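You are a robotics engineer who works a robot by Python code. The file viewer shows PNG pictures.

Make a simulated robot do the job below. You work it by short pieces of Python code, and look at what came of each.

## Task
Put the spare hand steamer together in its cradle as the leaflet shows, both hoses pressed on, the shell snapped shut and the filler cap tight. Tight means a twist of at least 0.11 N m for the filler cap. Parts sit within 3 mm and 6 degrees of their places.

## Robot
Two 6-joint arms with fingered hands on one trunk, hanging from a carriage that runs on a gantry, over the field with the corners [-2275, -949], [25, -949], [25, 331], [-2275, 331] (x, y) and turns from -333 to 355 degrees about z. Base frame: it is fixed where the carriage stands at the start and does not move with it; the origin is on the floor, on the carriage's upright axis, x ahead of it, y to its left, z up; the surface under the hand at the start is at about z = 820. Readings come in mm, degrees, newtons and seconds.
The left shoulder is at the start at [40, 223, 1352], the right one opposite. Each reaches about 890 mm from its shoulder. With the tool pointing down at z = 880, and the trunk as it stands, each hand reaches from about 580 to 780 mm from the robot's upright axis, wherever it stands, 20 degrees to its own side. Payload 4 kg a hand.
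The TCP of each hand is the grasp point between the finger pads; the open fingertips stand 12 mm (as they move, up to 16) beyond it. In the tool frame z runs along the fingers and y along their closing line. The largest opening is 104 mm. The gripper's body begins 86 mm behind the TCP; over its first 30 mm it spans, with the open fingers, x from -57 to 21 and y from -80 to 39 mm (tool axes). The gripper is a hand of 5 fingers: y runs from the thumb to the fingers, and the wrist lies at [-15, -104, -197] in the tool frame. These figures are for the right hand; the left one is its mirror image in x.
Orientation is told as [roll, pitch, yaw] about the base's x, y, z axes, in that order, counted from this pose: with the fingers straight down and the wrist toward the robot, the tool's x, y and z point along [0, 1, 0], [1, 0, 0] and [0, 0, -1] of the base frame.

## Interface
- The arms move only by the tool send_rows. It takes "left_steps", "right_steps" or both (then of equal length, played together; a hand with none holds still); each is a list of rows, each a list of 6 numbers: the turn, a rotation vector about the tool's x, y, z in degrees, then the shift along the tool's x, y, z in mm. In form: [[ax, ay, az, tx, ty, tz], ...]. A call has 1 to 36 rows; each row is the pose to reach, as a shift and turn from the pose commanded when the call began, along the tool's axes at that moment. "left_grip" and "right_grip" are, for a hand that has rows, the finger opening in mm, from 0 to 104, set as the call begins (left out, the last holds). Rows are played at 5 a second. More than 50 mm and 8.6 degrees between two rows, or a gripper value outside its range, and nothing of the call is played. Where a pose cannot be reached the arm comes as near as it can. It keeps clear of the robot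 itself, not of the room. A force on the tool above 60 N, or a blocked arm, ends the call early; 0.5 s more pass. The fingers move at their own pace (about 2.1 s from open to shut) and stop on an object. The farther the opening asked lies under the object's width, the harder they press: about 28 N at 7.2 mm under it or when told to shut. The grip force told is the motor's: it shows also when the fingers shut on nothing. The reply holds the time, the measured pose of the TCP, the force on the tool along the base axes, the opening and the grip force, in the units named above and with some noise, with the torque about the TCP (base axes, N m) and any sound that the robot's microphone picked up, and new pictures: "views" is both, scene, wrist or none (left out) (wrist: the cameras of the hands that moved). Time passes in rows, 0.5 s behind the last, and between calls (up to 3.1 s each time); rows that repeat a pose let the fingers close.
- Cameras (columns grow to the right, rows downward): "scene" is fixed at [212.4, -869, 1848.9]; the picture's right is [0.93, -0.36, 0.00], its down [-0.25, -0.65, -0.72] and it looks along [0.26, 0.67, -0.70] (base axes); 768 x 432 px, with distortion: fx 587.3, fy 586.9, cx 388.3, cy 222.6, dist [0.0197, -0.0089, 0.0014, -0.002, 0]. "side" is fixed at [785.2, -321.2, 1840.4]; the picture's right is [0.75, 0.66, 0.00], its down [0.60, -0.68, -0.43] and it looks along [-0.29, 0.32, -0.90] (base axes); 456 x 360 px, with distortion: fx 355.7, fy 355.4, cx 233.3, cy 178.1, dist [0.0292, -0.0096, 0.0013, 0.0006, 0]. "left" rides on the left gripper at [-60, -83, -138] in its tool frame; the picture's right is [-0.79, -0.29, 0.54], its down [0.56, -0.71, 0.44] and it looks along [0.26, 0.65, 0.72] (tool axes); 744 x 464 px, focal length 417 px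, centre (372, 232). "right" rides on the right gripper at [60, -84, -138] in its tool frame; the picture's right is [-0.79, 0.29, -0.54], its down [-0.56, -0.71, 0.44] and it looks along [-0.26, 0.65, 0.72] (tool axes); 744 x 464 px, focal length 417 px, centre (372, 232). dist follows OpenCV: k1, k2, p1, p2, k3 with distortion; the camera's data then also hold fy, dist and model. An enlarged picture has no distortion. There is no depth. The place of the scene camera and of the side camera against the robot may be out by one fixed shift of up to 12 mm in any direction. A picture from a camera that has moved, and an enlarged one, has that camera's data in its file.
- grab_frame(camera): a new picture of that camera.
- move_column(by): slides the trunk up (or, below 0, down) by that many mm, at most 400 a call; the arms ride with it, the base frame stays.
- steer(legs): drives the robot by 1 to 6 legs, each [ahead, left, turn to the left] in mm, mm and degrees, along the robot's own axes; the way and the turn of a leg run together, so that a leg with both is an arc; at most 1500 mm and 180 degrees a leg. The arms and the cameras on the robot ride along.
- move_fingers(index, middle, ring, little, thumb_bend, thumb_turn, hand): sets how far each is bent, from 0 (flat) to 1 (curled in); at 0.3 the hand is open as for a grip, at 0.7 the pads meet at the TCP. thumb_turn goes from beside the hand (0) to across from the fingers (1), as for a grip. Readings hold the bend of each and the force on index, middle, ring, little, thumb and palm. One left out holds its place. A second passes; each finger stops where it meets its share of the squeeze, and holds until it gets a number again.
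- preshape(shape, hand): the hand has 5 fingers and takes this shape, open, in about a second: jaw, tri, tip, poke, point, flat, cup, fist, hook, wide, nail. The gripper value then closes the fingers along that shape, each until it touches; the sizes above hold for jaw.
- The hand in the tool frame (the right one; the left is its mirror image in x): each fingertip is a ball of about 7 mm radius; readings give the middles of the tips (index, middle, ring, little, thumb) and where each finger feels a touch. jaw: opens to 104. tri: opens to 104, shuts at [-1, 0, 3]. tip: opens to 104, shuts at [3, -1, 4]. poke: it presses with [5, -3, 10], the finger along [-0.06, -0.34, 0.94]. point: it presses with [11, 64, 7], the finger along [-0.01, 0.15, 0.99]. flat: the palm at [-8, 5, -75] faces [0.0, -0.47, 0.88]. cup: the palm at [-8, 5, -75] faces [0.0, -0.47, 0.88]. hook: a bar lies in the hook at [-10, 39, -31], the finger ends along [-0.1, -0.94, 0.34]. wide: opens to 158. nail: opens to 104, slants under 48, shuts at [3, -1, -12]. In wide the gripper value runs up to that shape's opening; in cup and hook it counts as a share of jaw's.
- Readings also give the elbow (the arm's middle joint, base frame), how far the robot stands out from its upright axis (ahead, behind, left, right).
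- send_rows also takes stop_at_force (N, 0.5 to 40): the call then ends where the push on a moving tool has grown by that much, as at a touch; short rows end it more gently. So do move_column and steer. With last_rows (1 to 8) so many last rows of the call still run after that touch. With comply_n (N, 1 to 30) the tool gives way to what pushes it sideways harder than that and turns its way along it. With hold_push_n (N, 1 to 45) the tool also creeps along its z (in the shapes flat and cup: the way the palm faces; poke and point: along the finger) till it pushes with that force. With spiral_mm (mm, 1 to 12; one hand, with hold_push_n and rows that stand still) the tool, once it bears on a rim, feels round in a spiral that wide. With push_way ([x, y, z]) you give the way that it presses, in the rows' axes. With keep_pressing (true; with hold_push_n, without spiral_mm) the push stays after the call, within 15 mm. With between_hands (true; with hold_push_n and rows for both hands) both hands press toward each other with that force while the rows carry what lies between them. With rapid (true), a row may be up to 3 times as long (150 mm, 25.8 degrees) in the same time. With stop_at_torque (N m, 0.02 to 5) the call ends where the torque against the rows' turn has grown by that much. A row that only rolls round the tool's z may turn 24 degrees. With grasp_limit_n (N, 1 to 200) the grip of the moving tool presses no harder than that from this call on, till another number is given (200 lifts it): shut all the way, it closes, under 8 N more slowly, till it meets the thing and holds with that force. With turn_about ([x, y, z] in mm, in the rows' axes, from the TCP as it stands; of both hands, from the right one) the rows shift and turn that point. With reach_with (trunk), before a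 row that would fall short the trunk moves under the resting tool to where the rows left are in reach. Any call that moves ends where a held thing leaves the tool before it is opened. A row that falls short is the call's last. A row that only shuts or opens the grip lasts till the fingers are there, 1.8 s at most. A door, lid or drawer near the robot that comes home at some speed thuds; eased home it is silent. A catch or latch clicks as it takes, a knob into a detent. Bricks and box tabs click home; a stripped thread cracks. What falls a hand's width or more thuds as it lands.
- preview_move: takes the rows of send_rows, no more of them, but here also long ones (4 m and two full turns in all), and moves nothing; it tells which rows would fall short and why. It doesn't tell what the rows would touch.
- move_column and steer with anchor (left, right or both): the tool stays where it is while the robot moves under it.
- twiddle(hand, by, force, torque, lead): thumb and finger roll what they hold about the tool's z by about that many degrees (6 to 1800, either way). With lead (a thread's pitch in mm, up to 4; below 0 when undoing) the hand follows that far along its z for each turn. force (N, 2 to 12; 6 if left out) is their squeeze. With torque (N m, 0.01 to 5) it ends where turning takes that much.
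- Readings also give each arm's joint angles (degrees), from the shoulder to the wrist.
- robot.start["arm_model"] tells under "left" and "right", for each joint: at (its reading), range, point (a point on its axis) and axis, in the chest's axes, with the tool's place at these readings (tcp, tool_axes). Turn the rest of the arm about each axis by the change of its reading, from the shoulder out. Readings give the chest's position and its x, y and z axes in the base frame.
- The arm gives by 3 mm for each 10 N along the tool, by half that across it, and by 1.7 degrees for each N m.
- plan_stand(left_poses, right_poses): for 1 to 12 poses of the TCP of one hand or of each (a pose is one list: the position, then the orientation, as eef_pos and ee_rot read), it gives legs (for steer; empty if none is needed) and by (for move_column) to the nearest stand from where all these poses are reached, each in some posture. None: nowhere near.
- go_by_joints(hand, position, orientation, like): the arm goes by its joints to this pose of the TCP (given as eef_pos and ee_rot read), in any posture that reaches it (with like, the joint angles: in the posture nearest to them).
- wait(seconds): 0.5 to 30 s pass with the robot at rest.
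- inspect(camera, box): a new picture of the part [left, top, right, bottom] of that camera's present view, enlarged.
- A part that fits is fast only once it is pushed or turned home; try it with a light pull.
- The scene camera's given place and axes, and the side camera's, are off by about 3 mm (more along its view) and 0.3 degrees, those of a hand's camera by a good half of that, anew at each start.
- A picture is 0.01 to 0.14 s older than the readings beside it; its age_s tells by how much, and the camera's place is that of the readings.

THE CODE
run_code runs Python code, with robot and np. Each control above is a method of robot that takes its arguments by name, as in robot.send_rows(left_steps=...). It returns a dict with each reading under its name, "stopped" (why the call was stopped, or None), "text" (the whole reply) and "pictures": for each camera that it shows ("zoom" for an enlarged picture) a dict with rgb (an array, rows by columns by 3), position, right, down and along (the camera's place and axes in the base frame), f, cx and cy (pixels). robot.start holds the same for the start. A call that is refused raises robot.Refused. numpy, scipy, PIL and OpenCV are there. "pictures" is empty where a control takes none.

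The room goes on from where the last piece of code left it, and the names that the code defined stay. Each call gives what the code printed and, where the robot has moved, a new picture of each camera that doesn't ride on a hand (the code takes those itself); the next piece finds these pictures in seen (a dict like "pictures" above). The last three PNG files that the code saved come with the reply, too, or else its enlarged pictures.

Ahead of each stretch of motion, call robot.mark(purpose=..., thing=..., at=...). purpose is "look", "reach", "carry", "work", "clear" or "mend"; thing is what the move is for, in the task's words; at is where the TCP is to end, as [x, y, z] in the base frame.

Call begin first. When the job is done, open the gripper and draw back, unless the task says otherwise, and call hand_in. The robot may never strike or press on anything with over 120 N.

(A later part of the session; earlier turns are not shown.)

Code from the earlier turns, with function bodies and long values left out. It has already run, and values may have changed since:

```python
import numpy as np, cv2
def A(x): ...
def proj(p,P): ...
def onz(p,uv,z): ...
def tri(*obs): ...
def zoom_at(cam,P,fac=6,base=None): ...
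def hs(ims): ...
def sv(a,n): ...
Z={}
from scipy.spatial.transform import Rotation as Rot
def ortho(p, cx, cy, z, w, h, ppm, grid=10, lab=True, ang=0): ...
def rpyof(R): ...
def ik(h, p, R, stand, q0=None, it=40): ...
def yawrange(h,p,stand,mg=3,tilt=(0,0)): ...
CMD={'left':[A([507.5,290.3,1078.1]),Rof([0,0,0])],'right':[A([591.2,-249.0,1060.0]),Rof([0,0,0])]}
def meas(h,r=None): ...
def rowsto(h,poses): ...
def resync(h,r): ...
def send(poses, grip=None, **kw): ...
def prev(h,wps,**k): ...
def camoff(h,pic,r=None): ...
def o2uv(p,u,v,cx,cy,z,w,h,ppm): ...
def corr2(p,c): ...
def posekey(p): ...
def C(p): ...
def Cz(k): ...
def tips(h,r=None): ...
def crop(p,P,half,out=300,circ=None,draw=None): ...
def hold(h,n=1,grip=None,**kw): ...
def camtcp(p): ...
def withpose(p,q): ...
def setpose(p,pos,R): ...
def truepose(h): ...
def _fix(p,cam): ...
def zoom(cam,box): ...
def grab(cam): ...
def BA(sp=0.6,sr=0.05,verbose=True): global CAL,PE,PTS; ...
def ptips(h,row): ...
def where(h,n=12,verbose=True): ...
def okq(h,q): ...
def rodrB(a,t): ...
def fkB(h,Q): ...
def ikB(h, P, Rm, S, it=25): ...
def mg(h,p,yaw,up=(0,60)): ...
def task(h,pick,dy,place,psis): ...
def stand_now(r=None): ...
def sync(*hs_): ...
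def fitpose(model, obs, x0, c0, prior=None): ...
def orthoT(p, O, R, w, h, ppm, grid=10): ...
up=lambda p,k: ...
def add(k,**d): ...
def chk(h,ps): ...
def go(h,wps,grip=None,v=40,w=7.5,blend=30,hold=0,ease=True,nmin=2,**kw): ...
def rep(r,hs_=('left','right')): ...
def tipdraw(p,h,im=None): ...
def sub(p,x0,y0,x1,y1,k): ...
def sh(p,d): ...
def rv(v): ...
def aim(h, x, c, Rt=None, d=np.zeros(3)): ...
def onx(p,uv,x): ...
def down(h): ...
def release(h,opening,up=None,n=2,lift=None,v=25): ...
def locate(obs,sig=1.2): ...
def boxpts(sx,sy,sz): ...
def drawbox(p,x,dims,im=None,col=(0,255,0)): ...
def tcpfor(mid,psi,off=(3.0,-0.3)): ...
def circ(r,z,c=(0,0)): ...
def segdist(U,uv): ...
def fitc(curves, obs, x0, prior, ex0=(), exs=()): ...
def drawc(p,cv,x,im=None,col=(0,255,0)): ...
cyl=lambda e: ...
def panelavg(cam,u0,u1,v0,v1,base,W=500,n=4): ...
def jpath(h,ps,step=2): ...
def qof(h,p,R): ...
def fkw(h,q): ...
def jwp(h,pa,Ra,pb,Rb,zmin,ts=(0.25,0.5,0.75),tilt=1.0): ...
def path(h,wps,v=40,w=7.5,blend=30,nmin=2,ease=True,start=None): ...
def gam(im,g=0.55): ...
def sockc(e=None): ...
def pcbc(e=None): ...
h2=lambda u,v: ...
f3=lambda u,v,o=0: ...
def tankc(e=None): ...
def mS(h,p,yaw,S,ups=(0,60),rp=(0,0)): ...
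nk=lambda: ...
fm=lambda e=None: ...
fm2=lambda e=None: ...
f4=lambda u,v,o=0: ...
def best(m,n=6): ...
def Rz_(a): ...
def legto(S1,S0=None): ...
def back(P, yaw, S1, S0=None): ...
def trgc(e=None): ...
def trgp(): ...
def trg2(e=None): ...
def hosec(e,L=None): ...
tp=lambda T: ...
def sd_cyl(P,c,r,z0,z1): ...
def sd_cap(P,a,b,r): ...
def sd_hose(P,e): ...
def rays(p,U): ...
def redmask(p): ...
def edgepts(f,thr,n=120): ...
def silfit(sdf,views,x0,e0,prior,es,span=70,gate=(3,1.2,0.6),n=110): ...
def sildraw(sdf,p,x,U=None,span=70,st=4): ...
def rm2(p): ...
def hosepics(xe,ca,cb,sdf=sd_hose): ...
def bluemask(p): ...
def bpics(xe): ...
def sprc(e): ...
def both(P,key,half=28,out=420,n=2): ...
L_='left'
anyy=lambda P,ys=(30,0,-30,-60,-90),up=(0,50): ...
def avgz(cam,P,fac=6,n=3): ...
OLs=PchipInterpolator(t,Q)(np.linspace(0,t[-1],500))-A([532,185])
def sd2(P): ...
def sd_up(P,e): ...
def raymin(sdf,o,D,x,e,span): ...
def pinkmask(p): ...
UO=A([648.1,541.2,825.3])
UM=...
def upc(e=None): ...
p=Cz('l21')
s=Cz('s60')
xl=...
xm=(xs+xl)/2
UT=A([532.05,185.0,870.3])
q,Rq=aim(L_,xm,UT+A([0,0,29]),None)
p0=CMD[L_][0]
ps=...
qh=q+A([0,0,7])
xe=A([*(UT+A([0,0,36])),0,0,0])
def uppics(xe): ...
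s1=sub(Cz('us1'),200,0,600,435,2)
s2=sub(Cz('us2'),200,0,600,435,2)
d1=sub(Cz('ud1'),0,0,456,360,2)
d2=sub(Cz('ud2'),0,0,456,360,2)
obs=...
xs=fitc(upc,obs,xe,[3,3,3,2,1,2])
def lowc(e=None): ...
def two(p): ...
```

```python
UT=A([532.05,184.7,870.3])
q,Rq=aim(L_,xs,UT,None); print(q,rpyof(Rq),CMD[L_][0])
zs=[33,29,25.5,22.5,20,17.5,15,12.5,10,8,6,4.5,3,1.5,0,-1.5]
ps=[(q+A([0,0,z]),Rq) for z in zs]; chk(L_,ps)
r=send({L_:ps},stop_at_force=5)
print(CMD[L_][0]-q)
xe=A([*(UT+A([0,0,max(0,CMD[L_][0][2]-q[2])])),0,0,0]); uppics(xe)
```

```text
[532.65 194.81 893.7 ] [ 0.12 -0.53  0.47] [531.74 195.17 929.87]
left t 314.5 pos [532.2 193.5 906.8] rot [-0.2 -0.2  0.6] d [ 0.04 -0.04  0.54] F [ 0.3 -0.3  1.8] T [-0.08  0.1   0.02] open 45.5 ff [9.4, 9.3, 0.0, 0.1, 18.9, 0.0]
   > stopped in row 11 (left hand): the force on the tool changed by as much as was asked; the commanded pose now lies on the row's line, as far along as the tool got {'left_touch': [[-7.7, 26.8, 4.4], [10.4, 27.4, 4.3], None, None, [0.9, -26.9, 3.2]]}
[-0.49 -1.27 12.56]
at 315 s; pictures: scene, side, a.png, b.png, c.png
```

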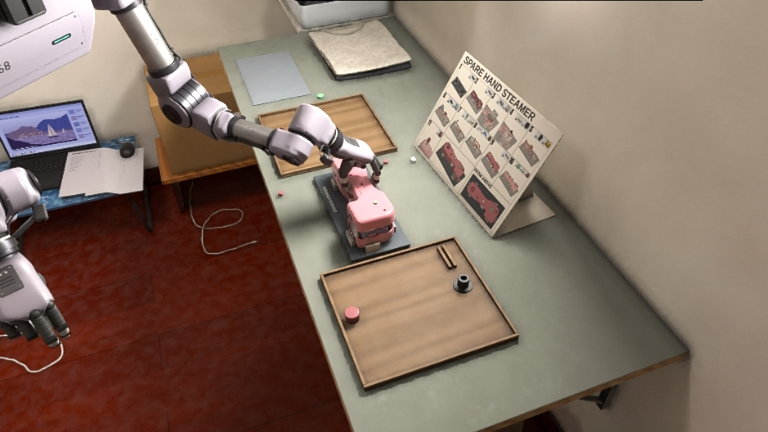

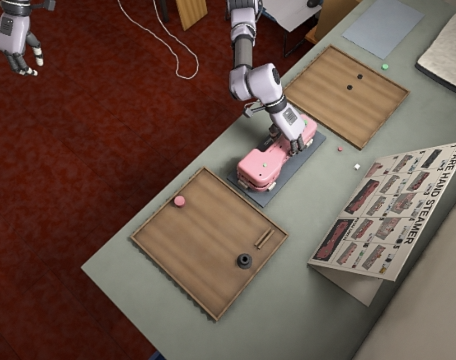

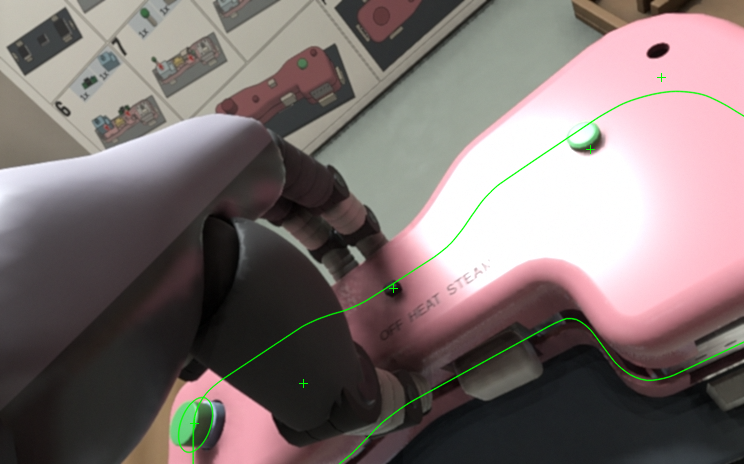

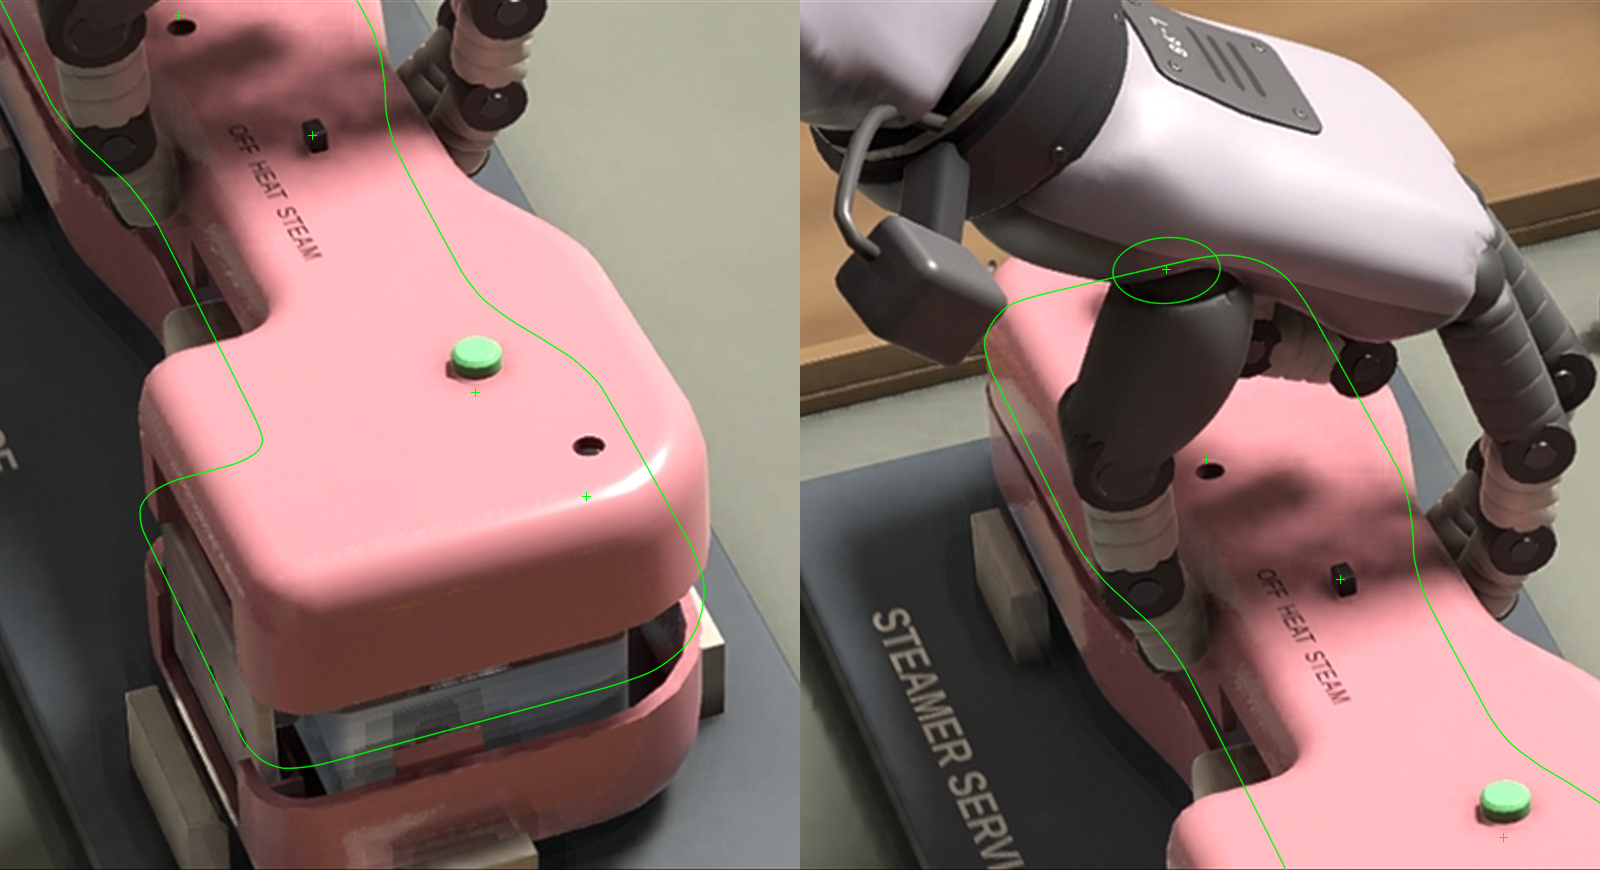

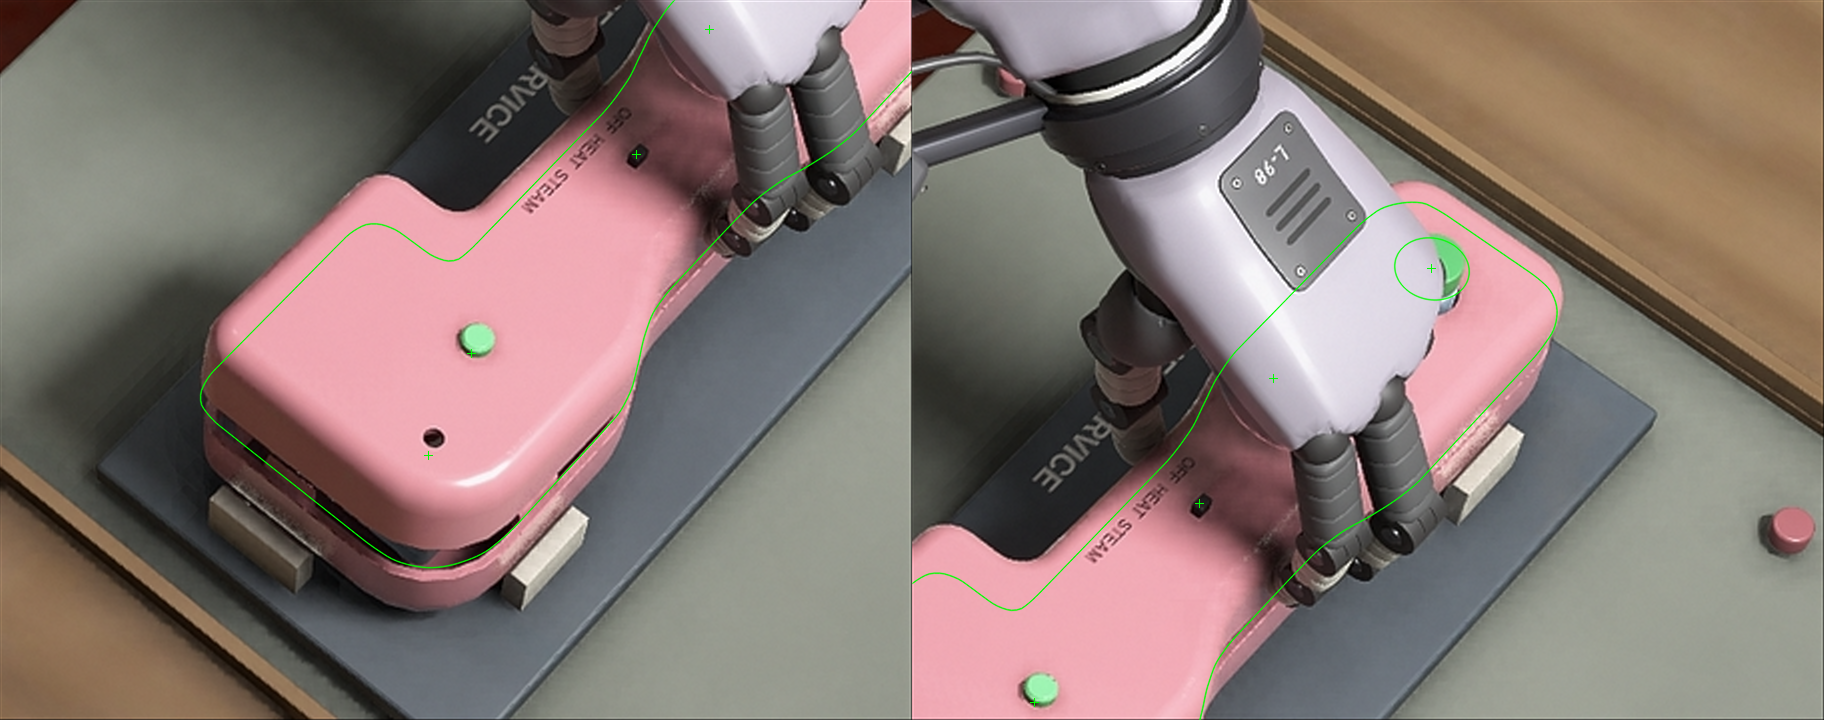

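```python
s1=sub(Cz('us1'),200,0,600,435,2); s2=sub(Cz('us2'),200,0,600,435,2); d1=sub(Cz('ud1'),0,0,456,360,2); d2=sub(Cz('ud2'),0,0,456,360,2)
obs=[(s1,'led',[(477,353)]),(s1,'h2',[(589,445)]),(s1,'stub',[(315,127)]),(s2,'h1',[(1210-800,470)]),(d1,'led',[(478,339)]),(d1,'h2',[(434,438)]),(d1,'stub',[(639,152)])]
xs=fitc(upc,obs,xe,[3,3,3,10,3,3])
print({k:np.round(xs[:3]+rv(xs[3:])@v,1) for k,v in UM.items()})
print('rim at plate',[np.round(xs[:3]+rv(xs[3:])@A([-56,y-185,0]),1) for y in(45,55,117,128,335)])
Z['pl_s']=avgz('scene',[480,70,885],6,4); p=Cz('pl_s'); u,v=proj(p,[480,75,885])[0]
sv(gam(sub(p,u-80,v-110,u+80,v+90,5)['rgb'],0.6),'a.png')
Z['pl_l']=zoom('left',[620,290,744,420]); sv(gam(Z['pl_l']['rgb'],0.55),'b.png')
Z['pl_r']=grab('right'); print(proj(Cz('pl_r'),[480,85,885]))
sv(hs([gam(sub(Cz('ls_s1'),270,150,430,350,4)['rgb'],0.7),gam(sub(Cz('ls_d1'),60,80,220,280,4)['rgb'],0.7)]),'c.png')
```

```text
fit [532.43 181.47 884.59  -5.41   0.5    0.1 ] res [0.1, 0.0, 0.1, 0.2, -0.0, -0.1, 0.0, 0.2, -0.1, -0.2, 0.1, -0.1, 0.1, -0.1]
{'big': array([532.6, 295.6, 904.8]), 'h1': array([520.7, 231.3, 911.3]), 'stub': array([532.8, 179.9, 920.9]), 'led': array([538.1,  96.7, 927. ]), 'h2': array([549.2,  63.9, 927. ])}
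rim at plate [array([476.7,  42. , 898.3]), array([476.7,  52. , 897.3]), array([476.6, 113.7, 891.5]), array([476.6, 124.7, 890.5]), array([476.1, 330.7, 870.9])]
[[-1699.57  -479.  ]]
at 315 s; pictures: a.png, b.png, c.png
```

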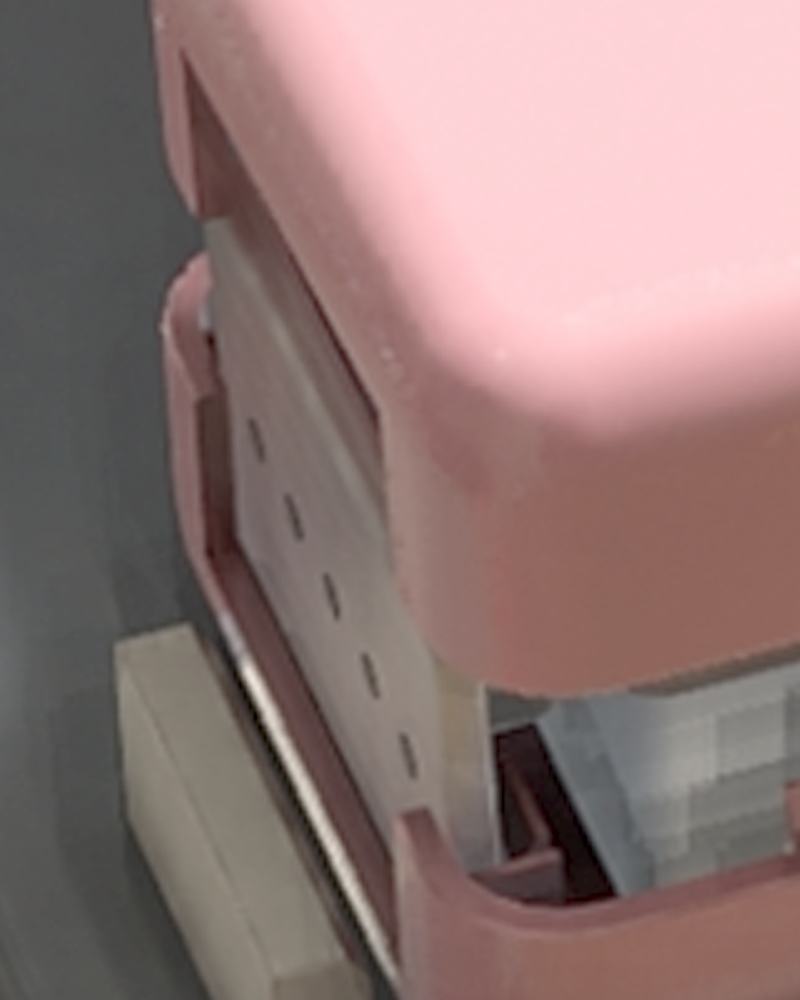

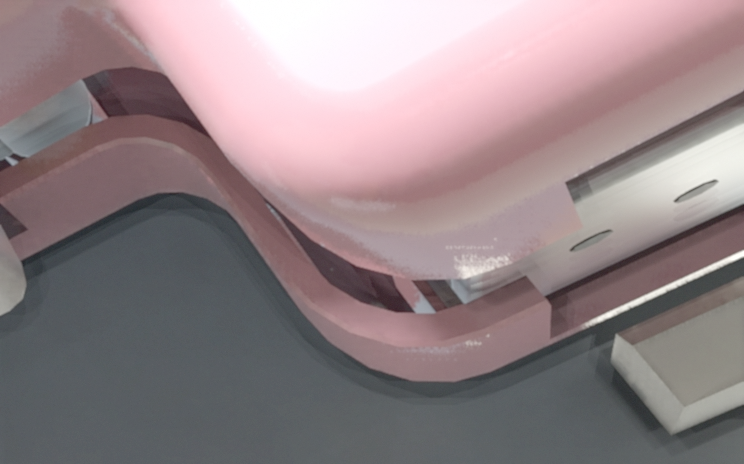

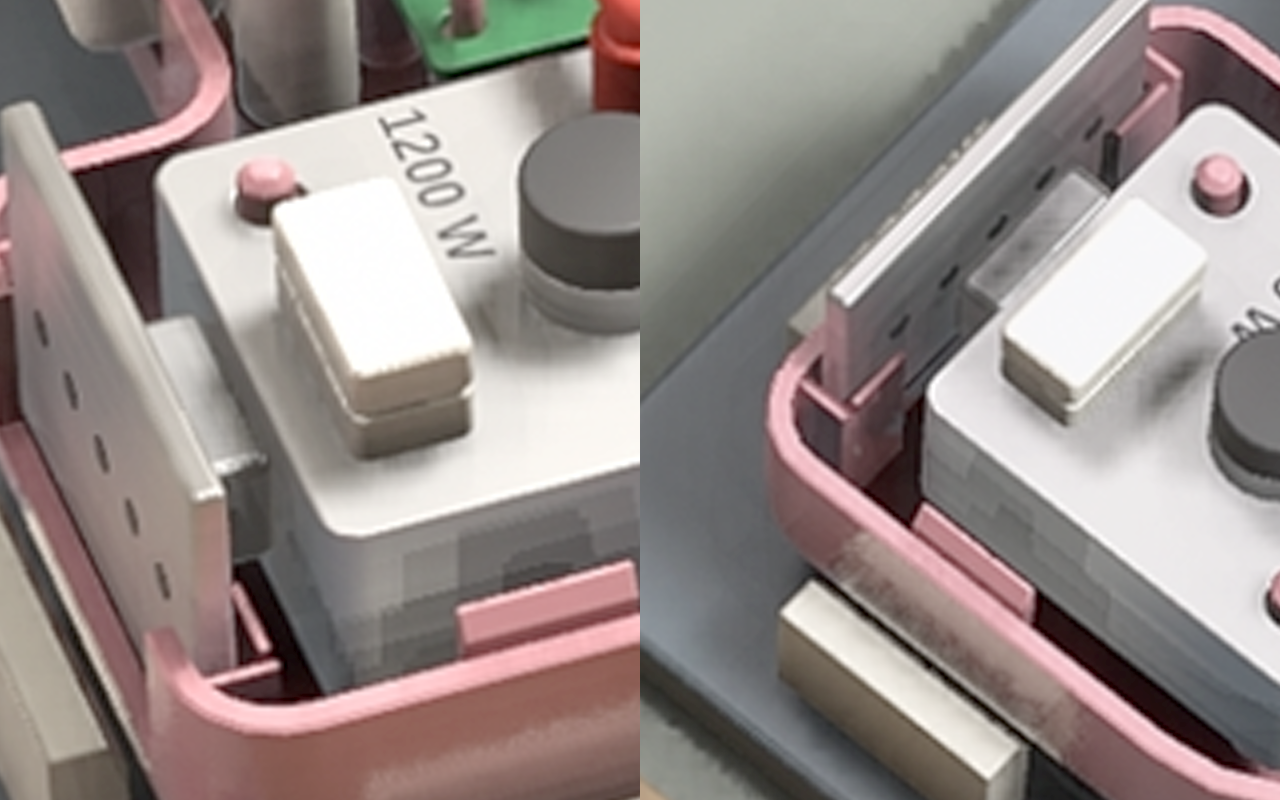

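```python
sync(L_)
def shellpose(rx,rz,tail,ry=0.2,hole=(532.2,296.1)):
    Rt=rv([0,0,rz])@rv([rx,0,0])@rv([0,ry,0]); c=np.zeros(3)
    c[:2]=A(hole)-(Rt@UM['big'])[:2]; c[2]=tail-(Rt@A([0,150,0]))[2]; return c,Rt
seq=[(-5.4,-0.1,871.3),(-5.4,-0.55,871.5),(-5.0,-0.55,871.5),(-4.5,-0.55,871.5),(-4.0,-0.55,871.5),(-3.4,-0.5,871.5),(-2.8,-0.4,871.5),(-2.2,-0.3,871.5),(-1.6,-0.2,871.5),(-1.1,-0.15,871.4),(-0.6,-0.1,871.2),(-0.2,-0.1,870.8),(0,-0.1,869.8),(0,-0.1,868.8)]
ps=[]
for rx,rz,tl in seq:
    c,Rt=shellpose(rx,rz,tl); ps.append(aim(L_,xs,c,Rt)); print(np.round(ps[-1][0],1),np.round(rpyof(ps[-1][1]),1),np.round(c+Rt@A([-56,-70,0]),1))
chk(L_,ps)
robot.mark(purpose='mend',thing='upper shell',at=list(ps[-2][0]))
r=send({L_:ps},stop_at_force=5)
xe=A([*UT,0,0,0]); uppics(xe)
```

```text
where left [532.51 194.93 906.5 ] [ 0.16 -0.52  0.42] was [532.16 193.54 906.26] read [532.2 193.5 906.8] rms 0.27 tips [[-8.0, 31.0, 3.9], [9.8, 32.1, 4.0], [1.0, -32.0, 2.9]]
[531.8 195.4 907.3] [ 0.2 -0.8  0.2] [475.7 112.4 892.2]
[531.  195.4 907.5] [ 0.2 -0.8 -0.2] [474.2 112.9 892.4]
[531.  195.4 906.6] [ 0.6 -0.8 -0.2] [474.2 113.  890.9]
[531.  195.4 905.4] [ 1.1 -0.8 -0.2] [474.2 113.1 889. ]
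[531.  195.4 904.2] [ 1.6 -0.8 -0.2] [474.2 113.2 887. ]
[531.1 195.4 902.8] [ 2.2 -0.8 -0.2] [474.4 113.4 884.7]
[531.3 195.5 901.3] [ 2.8 -0.8 -0.1] [474.7 113.5 882.4]
[531.5 195.5 899.9] [ 3.4 -0.8 -0. ] [475.  113.7 880.1]
[531.6 195.6 898.4] [ 4.  -0.8  0.1] [475.4 113.8 877.8]
[531.7 195.6 897.1] [ 4.5 -0.8  0.1] [475.5 114.  875.8]
[531.8 195.7 895.7] [ 5.  -0.8  0.2] [475.7 114.2 873.7]
[531.8 195.7 894.4] [ 5.4 -0.9  0.2] [475.7 114.4 871.8]
[531.8 195.7 892.9] [ 5.6 -0.9  0.1] [475.7 114.5 870. ]
[531.8 195.7 891.9] [ 5.6 -0.9  0.1] [475.7 114.5 869. ]
left t 316.5 pos [529.9 194.5 907.9] rot [ 1.7 -0.8  0. ] d [ 0.06 -0.07  0.51] F [ 0.4 -0.4  1.7] T [-0.12  0.09 -0.01] open 45.5 ff [11.4, 9.8, 0.0, 0.0, 20.4, 0.1]
   > stopped in row 7 (left hand): the force on the tool changed by as much as was asked; the commanded pose now lies on the row's line, as far along as the tool got {'left_touch': [[-7.8, 26.9, 4.7], [10.9, 27.5, 3.8], None, None, [0.0, -26.8, 3.4]]}
at 316 s; pictures: scene, side, a.png, b.png, c.png
```

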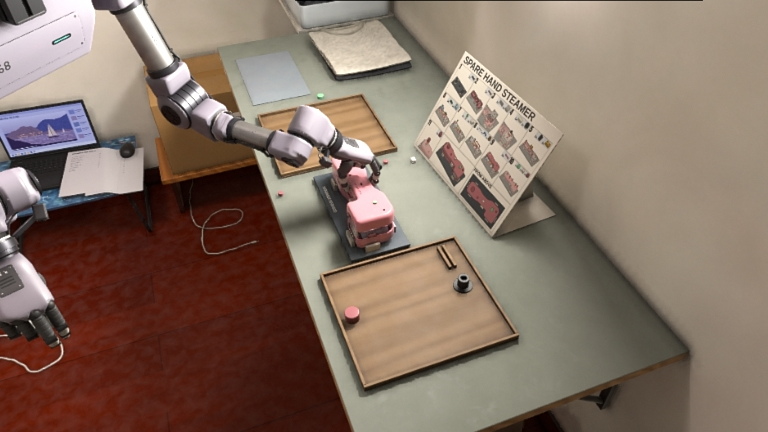

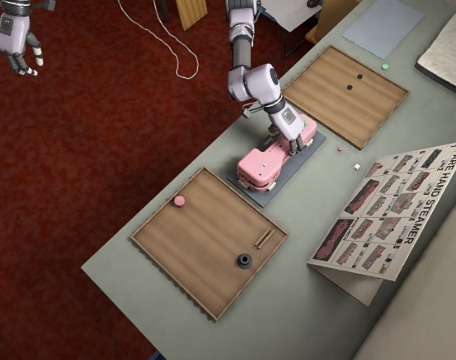

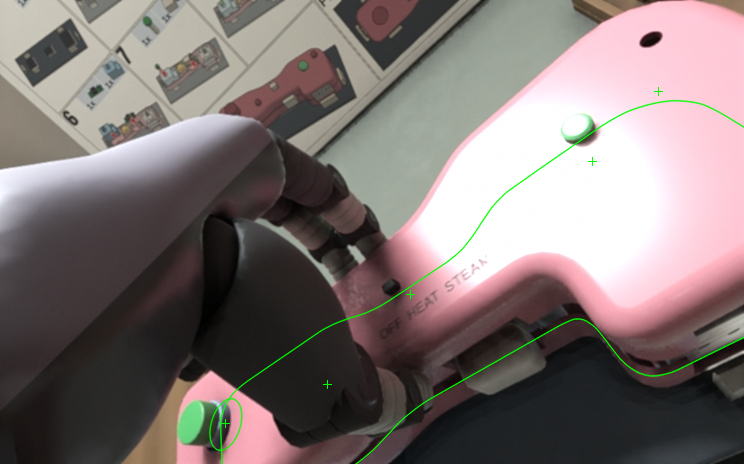

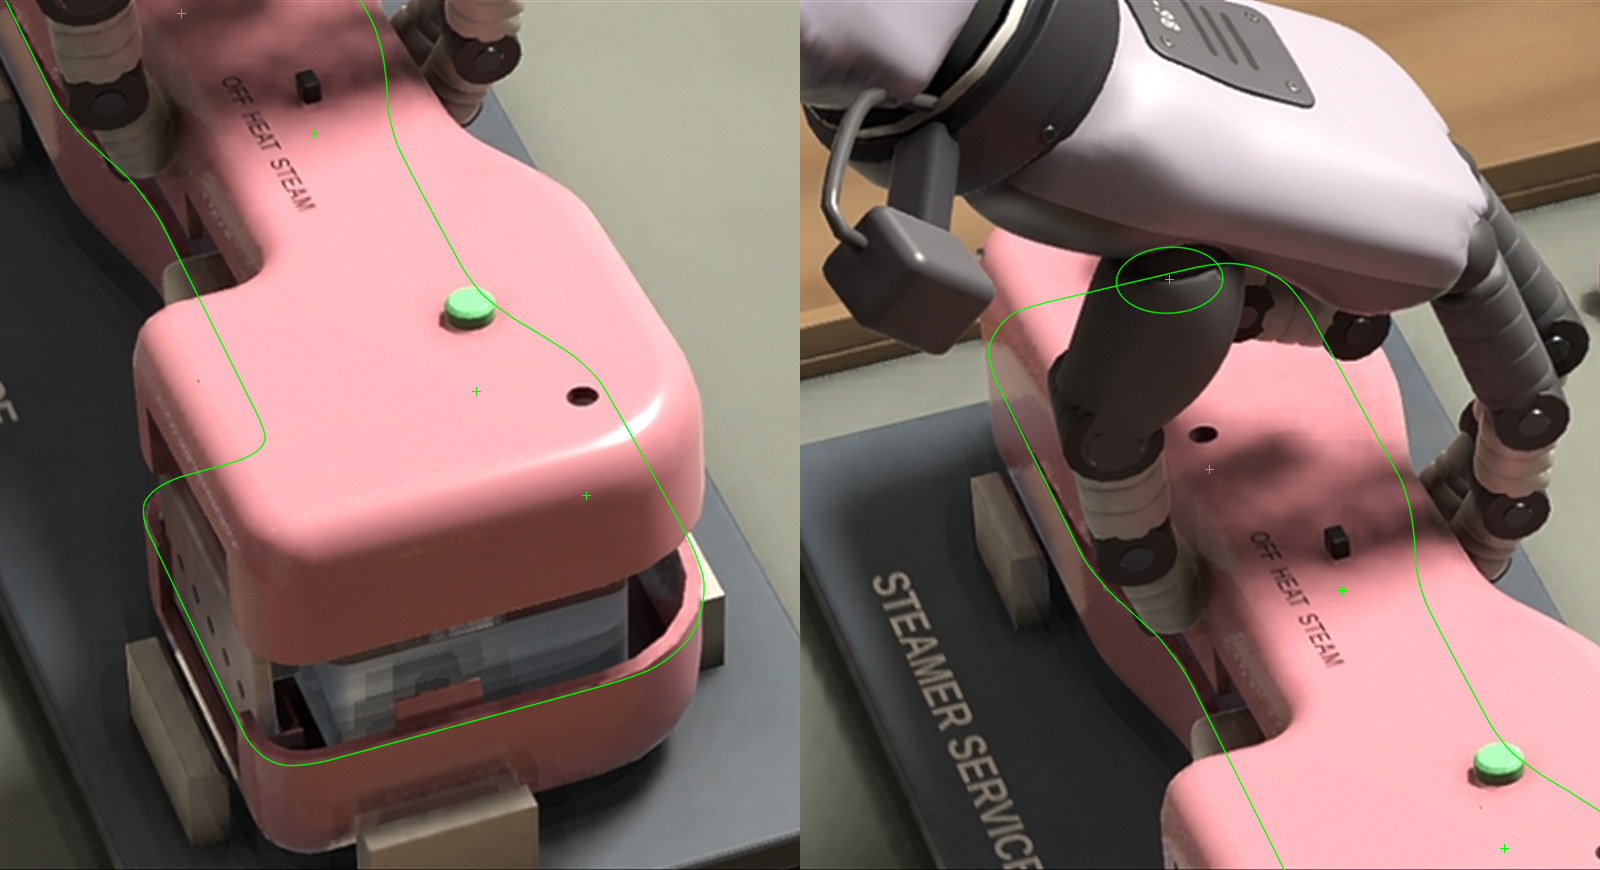

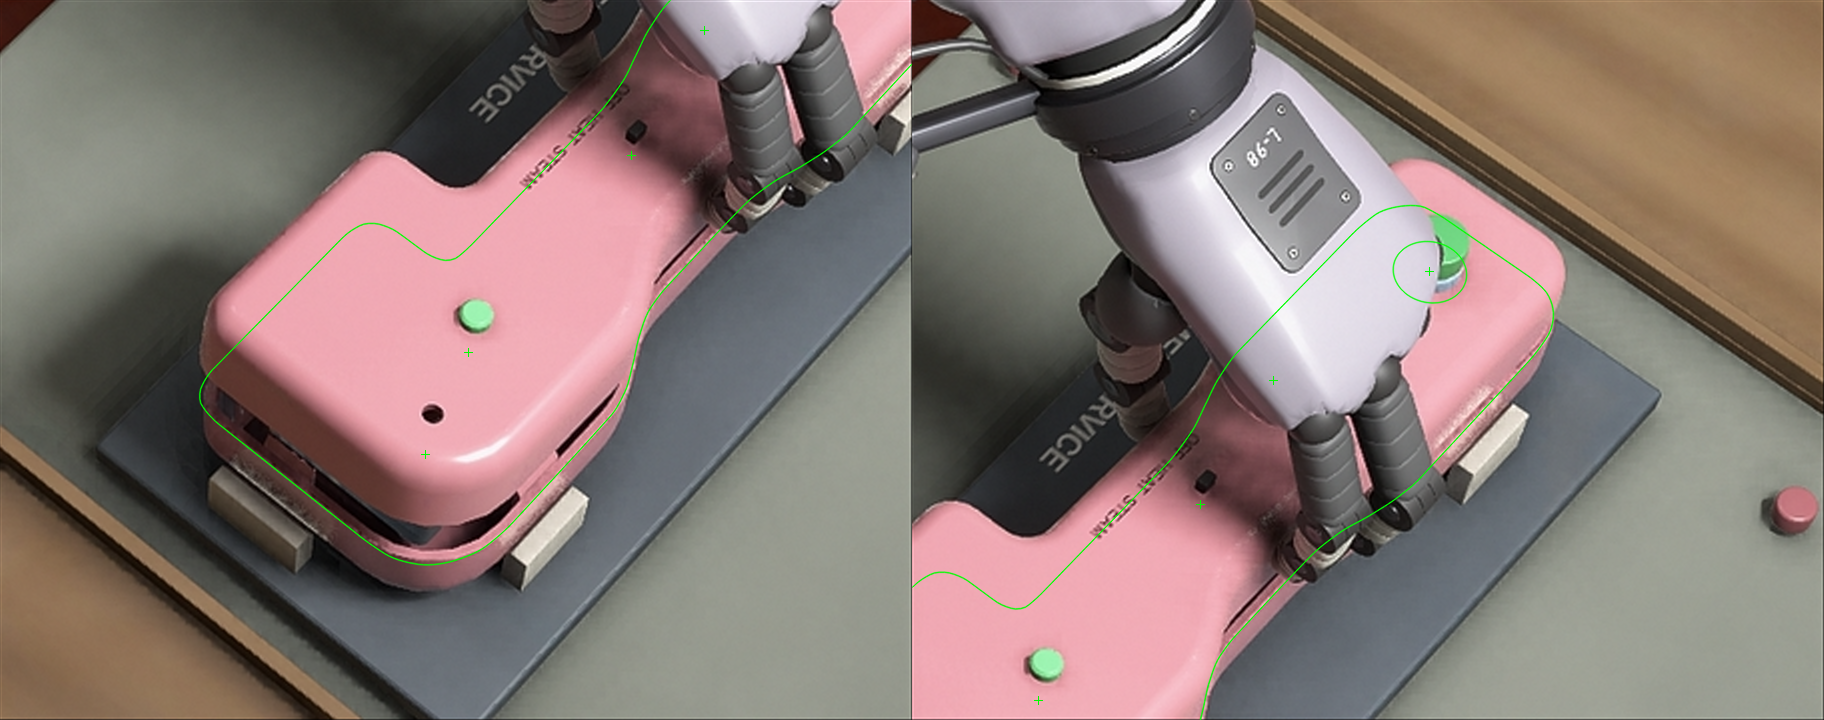

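```python
s1=sub(Cz('us1'),200,0,600,435,2); s2=sub(Cz('us2'),200,0,600,435,2); d1=sub(Cz('ud1'),0,0,456,360,2); d2=sub(Cz('ud2'),0,0,456,360,2)
obs=[(s1,'led',[(470,304)]),(s1,'h2',[(582,396)]),(s1,'stub',[(307,79)]),(s2,'h1',[(1203-800,434)]),(d1,'led',[(477,315)]),(d1,'h2',[(432,413)]),(d1,'stub',[(637,129)])]
xs=fitc(upc,obs,xs,[3,3,3,10,3,3])
print('rim at plate',[np.round(xs[:3]+rv(xs[3:])@A([-56,y-185,0]),1) for y in(45,55,117,128,335)])
# plate before
so=sub(Cz('ls_s1'),270,150,430,350,4); do=sub(Cz('ls_d1'),60,80,220,280,4)
for n,a,b in [('near out',(193,501),(829-640,290)),('near in',(224,495),(848-640,310))]: print(n,tri((so,a),(do,b)))
print('far',onz(so,(3,106),891.7),onz(so,(30,100),891.7))
Z['pl_s2']=avgz('scene',[480,70,885],6,5); p=Cz('pl_s2'); u,v=proj(p,[478,105,888])[0]
pa=sub(Cz('pl_s'),*(lambda u,v:(u-45,v-55,u+45,v+65))(*proj(Cz('pl_s'),[478,105,888])[0]),7)
pb=sub(p,u-45,v-55,u+45,v+65,7); pc=sub(Cz('ls_s1'),*(lambda u,v:(u-45,v-55,u+45,v+65))(*proj(Cz('ls_s1'),[478,105,888])[0]),7)
sv(hs([gam(q_['rgb'],0.6) for q_ in(pc,pa,pb)]),'a.png')
Z['pl_l2']=zoom('left',[620,290,744,420]); sv(gam(Z['pl_l2']['rgb'],0.55),'b.png')
sv(hs([ortho(Cz('ls_d1'),482,86,891.7,80,24,12,5),]),'c.png')
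```

```text
fit [530.83 182.04 884.31  -5.64   1.06   0.11] res [0.1, 0.0, 0.1, 0.2, 0.2, -0.1, 0.0, 0.3, -0.3, -0.3, 0.2, 0.1, 0.2, -0.3]
rim at plate [array([475.2,  42.7, 899.1]), array([475.2,  52.6, 898.1]), array([475. , 114.3, 892. ]), array([475. , 125.3, 890.9]), array([474.4, 331.3, 870.6])]
near out (array([478.64,  57.36, 890.83]), [0.0, 0.0])
near in (array([481.93,  57.19, 890.42]), [0.2, 0.2])
far [478.53 115.92 891.7 ] [481.3  115.78 891.7 ]
at 316 s; pictures: a.png, b.png, c.png
```

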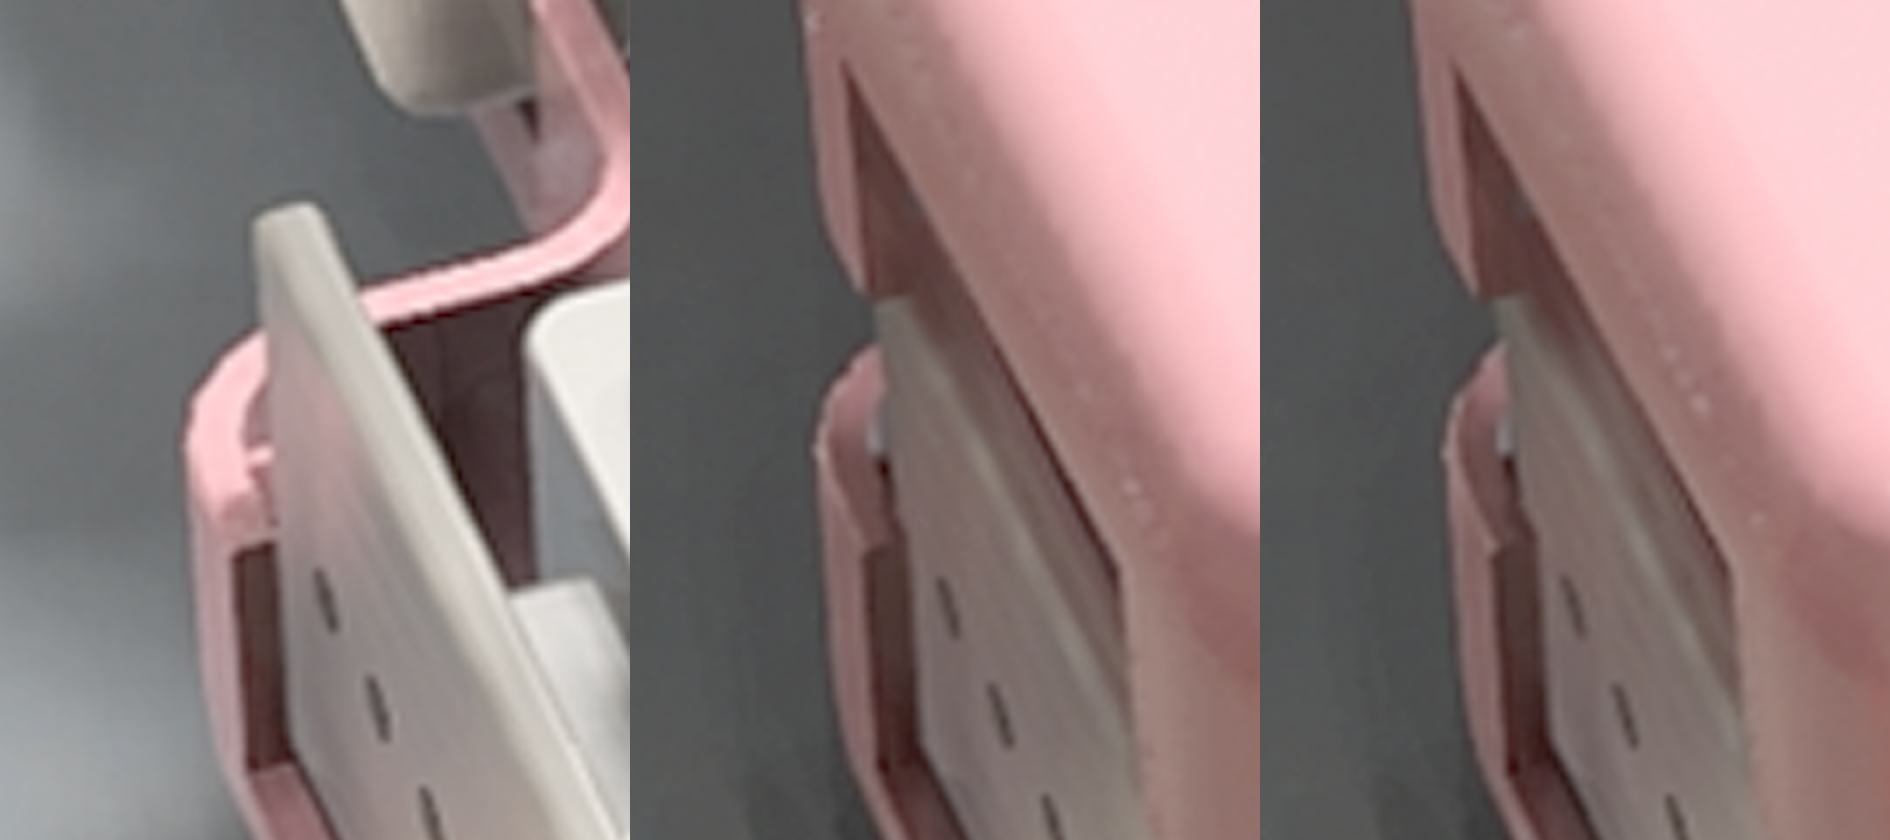

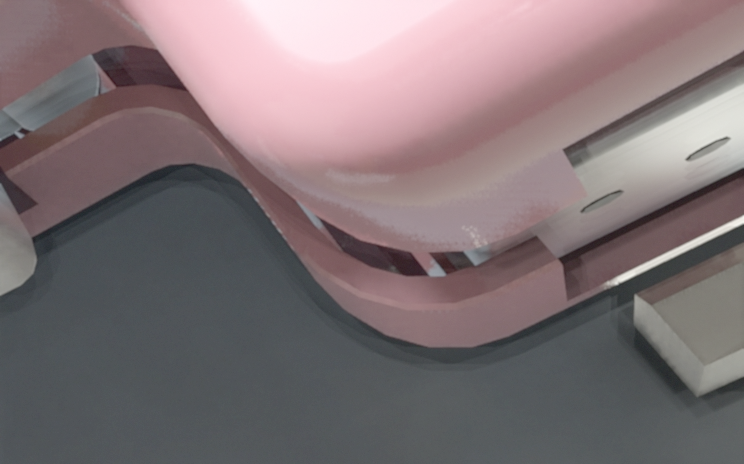

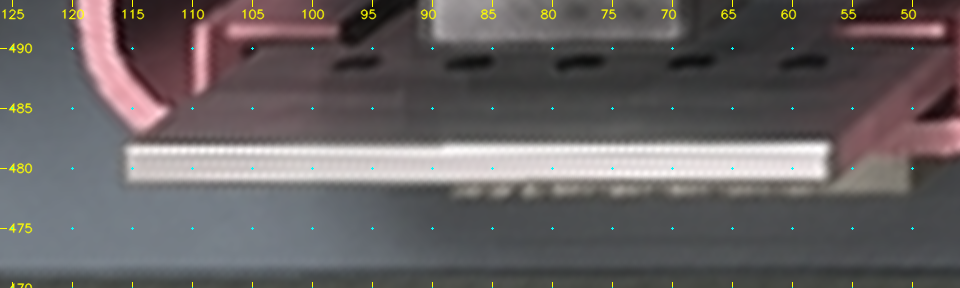

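```python
Z['pl_s3']=avgz('scene',[480,70,885],6,12); p=Cz('pl_s3'); u,v=proj(p,[477,112,893])[0]
pb2=sub(p,u-22,v-32,u+28,v+33,14)
def stretch(im,lo=None,hi=None):
    a=np.asarray(im).astype(float); lo=np.percentile(a,2) if lo is None else lo; hi=np.percentile(a,70) if hi is None else hi; return (255*np.clip((a-lo)/(hi-lo),0,1)).astype('uint8')
Z['pl_l3']=avgz('left',[477,112,885],6,4); pl=Cz('pl_l3')
sv(hs([stretch(pb2['rgb'],20,130),stretch(pl['rgb'],20,230)]),'a.png')
pl2=Cz('pl_l2')
print('low window corner',tri((pb,(232,549)),(pl2,(558,260))),tri((pb,(247,772)),(pl2,(567,298))))
print('up window corner',tri((pb,(217,297)),(pl2,(583,190))),tri((pb,(197,63)),(pl2,(565,151))))
```

```text
low window corner (array([473.96, 111.88, 870.14]), [0.4, 0.4]) (array([473.8 , 111.68, 852.52]), [0.5, 0.5])
up window corner (array([473.59, 109.35, 892.35]), [0.3, 0.3]) (array([473.43, 110.76, 908.99]), [0.7, 0.7])
at 316 s; pictures: a.png
```

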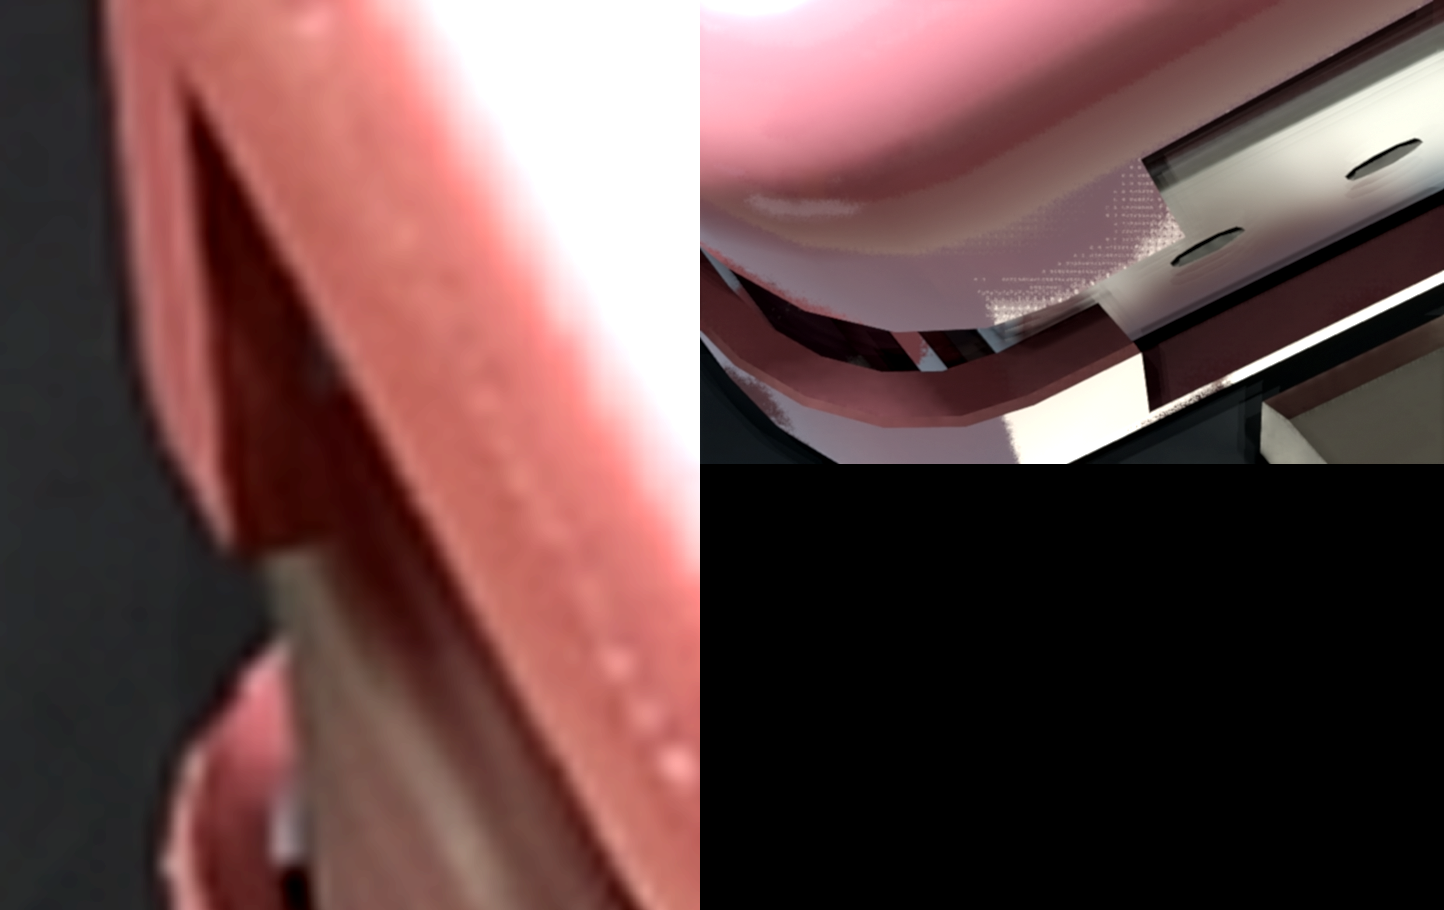

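```python
sync(L_)
def shp2(rx,rz,zc,ry=0.0,hole=(532.0,296.4)):
    Rt=rv([0,0,rz])@rv([rx,0,0])@rv([0,ry,0]); c=np.zeros(3)
    c[:2]=A(hole)-(Rt@UM['big'])[:2]; c[2]=zc-(Rt@A([-56,-70,0]))[2]; return c,Rt
ps=[]
for rx,rz,zc,ry,hx in [(-5.5,-0.1,893.5,0.8,531.5),(-5,-0.2,895,0.5,531.7),(-4,-0.4,896,0.2,531.9),(-3,-0.55,896,0,532),(-2.3,-0.6,896,0,532),(-2,-0.6,896,0,532)]:
    c,Rt=shp2(rx,rz,zc,ry,(hx,296.4)); ps.append(aim(L_,xs,c,Rt)); print(np.round(ps[-1][0],1),np.round(rpyof(ps[-1][1]),1),np.round(c+Rt@A([-56,-70,0]),1))
chk(L_,ps); r=send({L_:ps},stop_at_force=5)
xe=A([*c,*np.degrees(Rot.from_matrix(Rt).as_rotvec())]); uppics(xe)
Z['pl_s4']=avgz('scene',[480,70,885],6,4); p=Cz('pl_s4'); u,v=proj(p,[478,105,888])[0]
pb=sub(p,u-45,v-55,u+45,v+65,7); Z['pl_l4']=zoom('left',[620,290,744,420])
sv(hs([gam(pc['rgb'],0.6),gam(pb['rgb'],0.6),gam(Z['pl_l4']['rgb'],0.55)]),'a.png')
```

```text
where left [530.91 195.24 905.91] [ 2.13 -0.84 -0.18] was [529.84 194.57 907.39] read [529.9 194.5 907.9] rms 0.27 tips [[-7.9, 31.1, 3.9], [10.0, 31.8, 3.9], [-0.0, -32.0, 2.7]]
[530.8 195.4 907.6] [ 2.3 -1.1 -0.4] [474.7 112.7 893.5]
[530.9 195.4 910.2] [ 2.8 -1.4 -0.5] [474.7 112.9 895. ]
[530.8 195.4 912.9] [ 3.8 -1.7 -0.7] [474.4 113.4 896. ]
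[530.6 195.4 914.5] [ 4.8 -1.9 -0.9] [474.1 113.9 896. ]
[530.5 195.5 915.5] [ 5.5 -1.9 -1. ] [474.  114.2 896. ]
[530.5 195.5 915.9] [ 5.8 -1.9 -1. ] [474.  114.3 896. ]
left t 318.1 pos [530.6 194.8 916. ] rot [ 5.7 -2.  -1.2] d [ 0.05 -0.7   0.05] F [-0.2 -0.1 -0.5] T [ 0.   -0.01  0.03] open 45.3 ff [10.5, 10.5, 0.0, 0.1, 21.0, 0.1]
   >  {'left_touch': [[-8.7, 26.7, 5.0], [9.8, 26.6, 3.7], None, None, [-0.3, -26.5, 3.2]]}
at 318 s; pictures: scene, side, b.png, c.png
```

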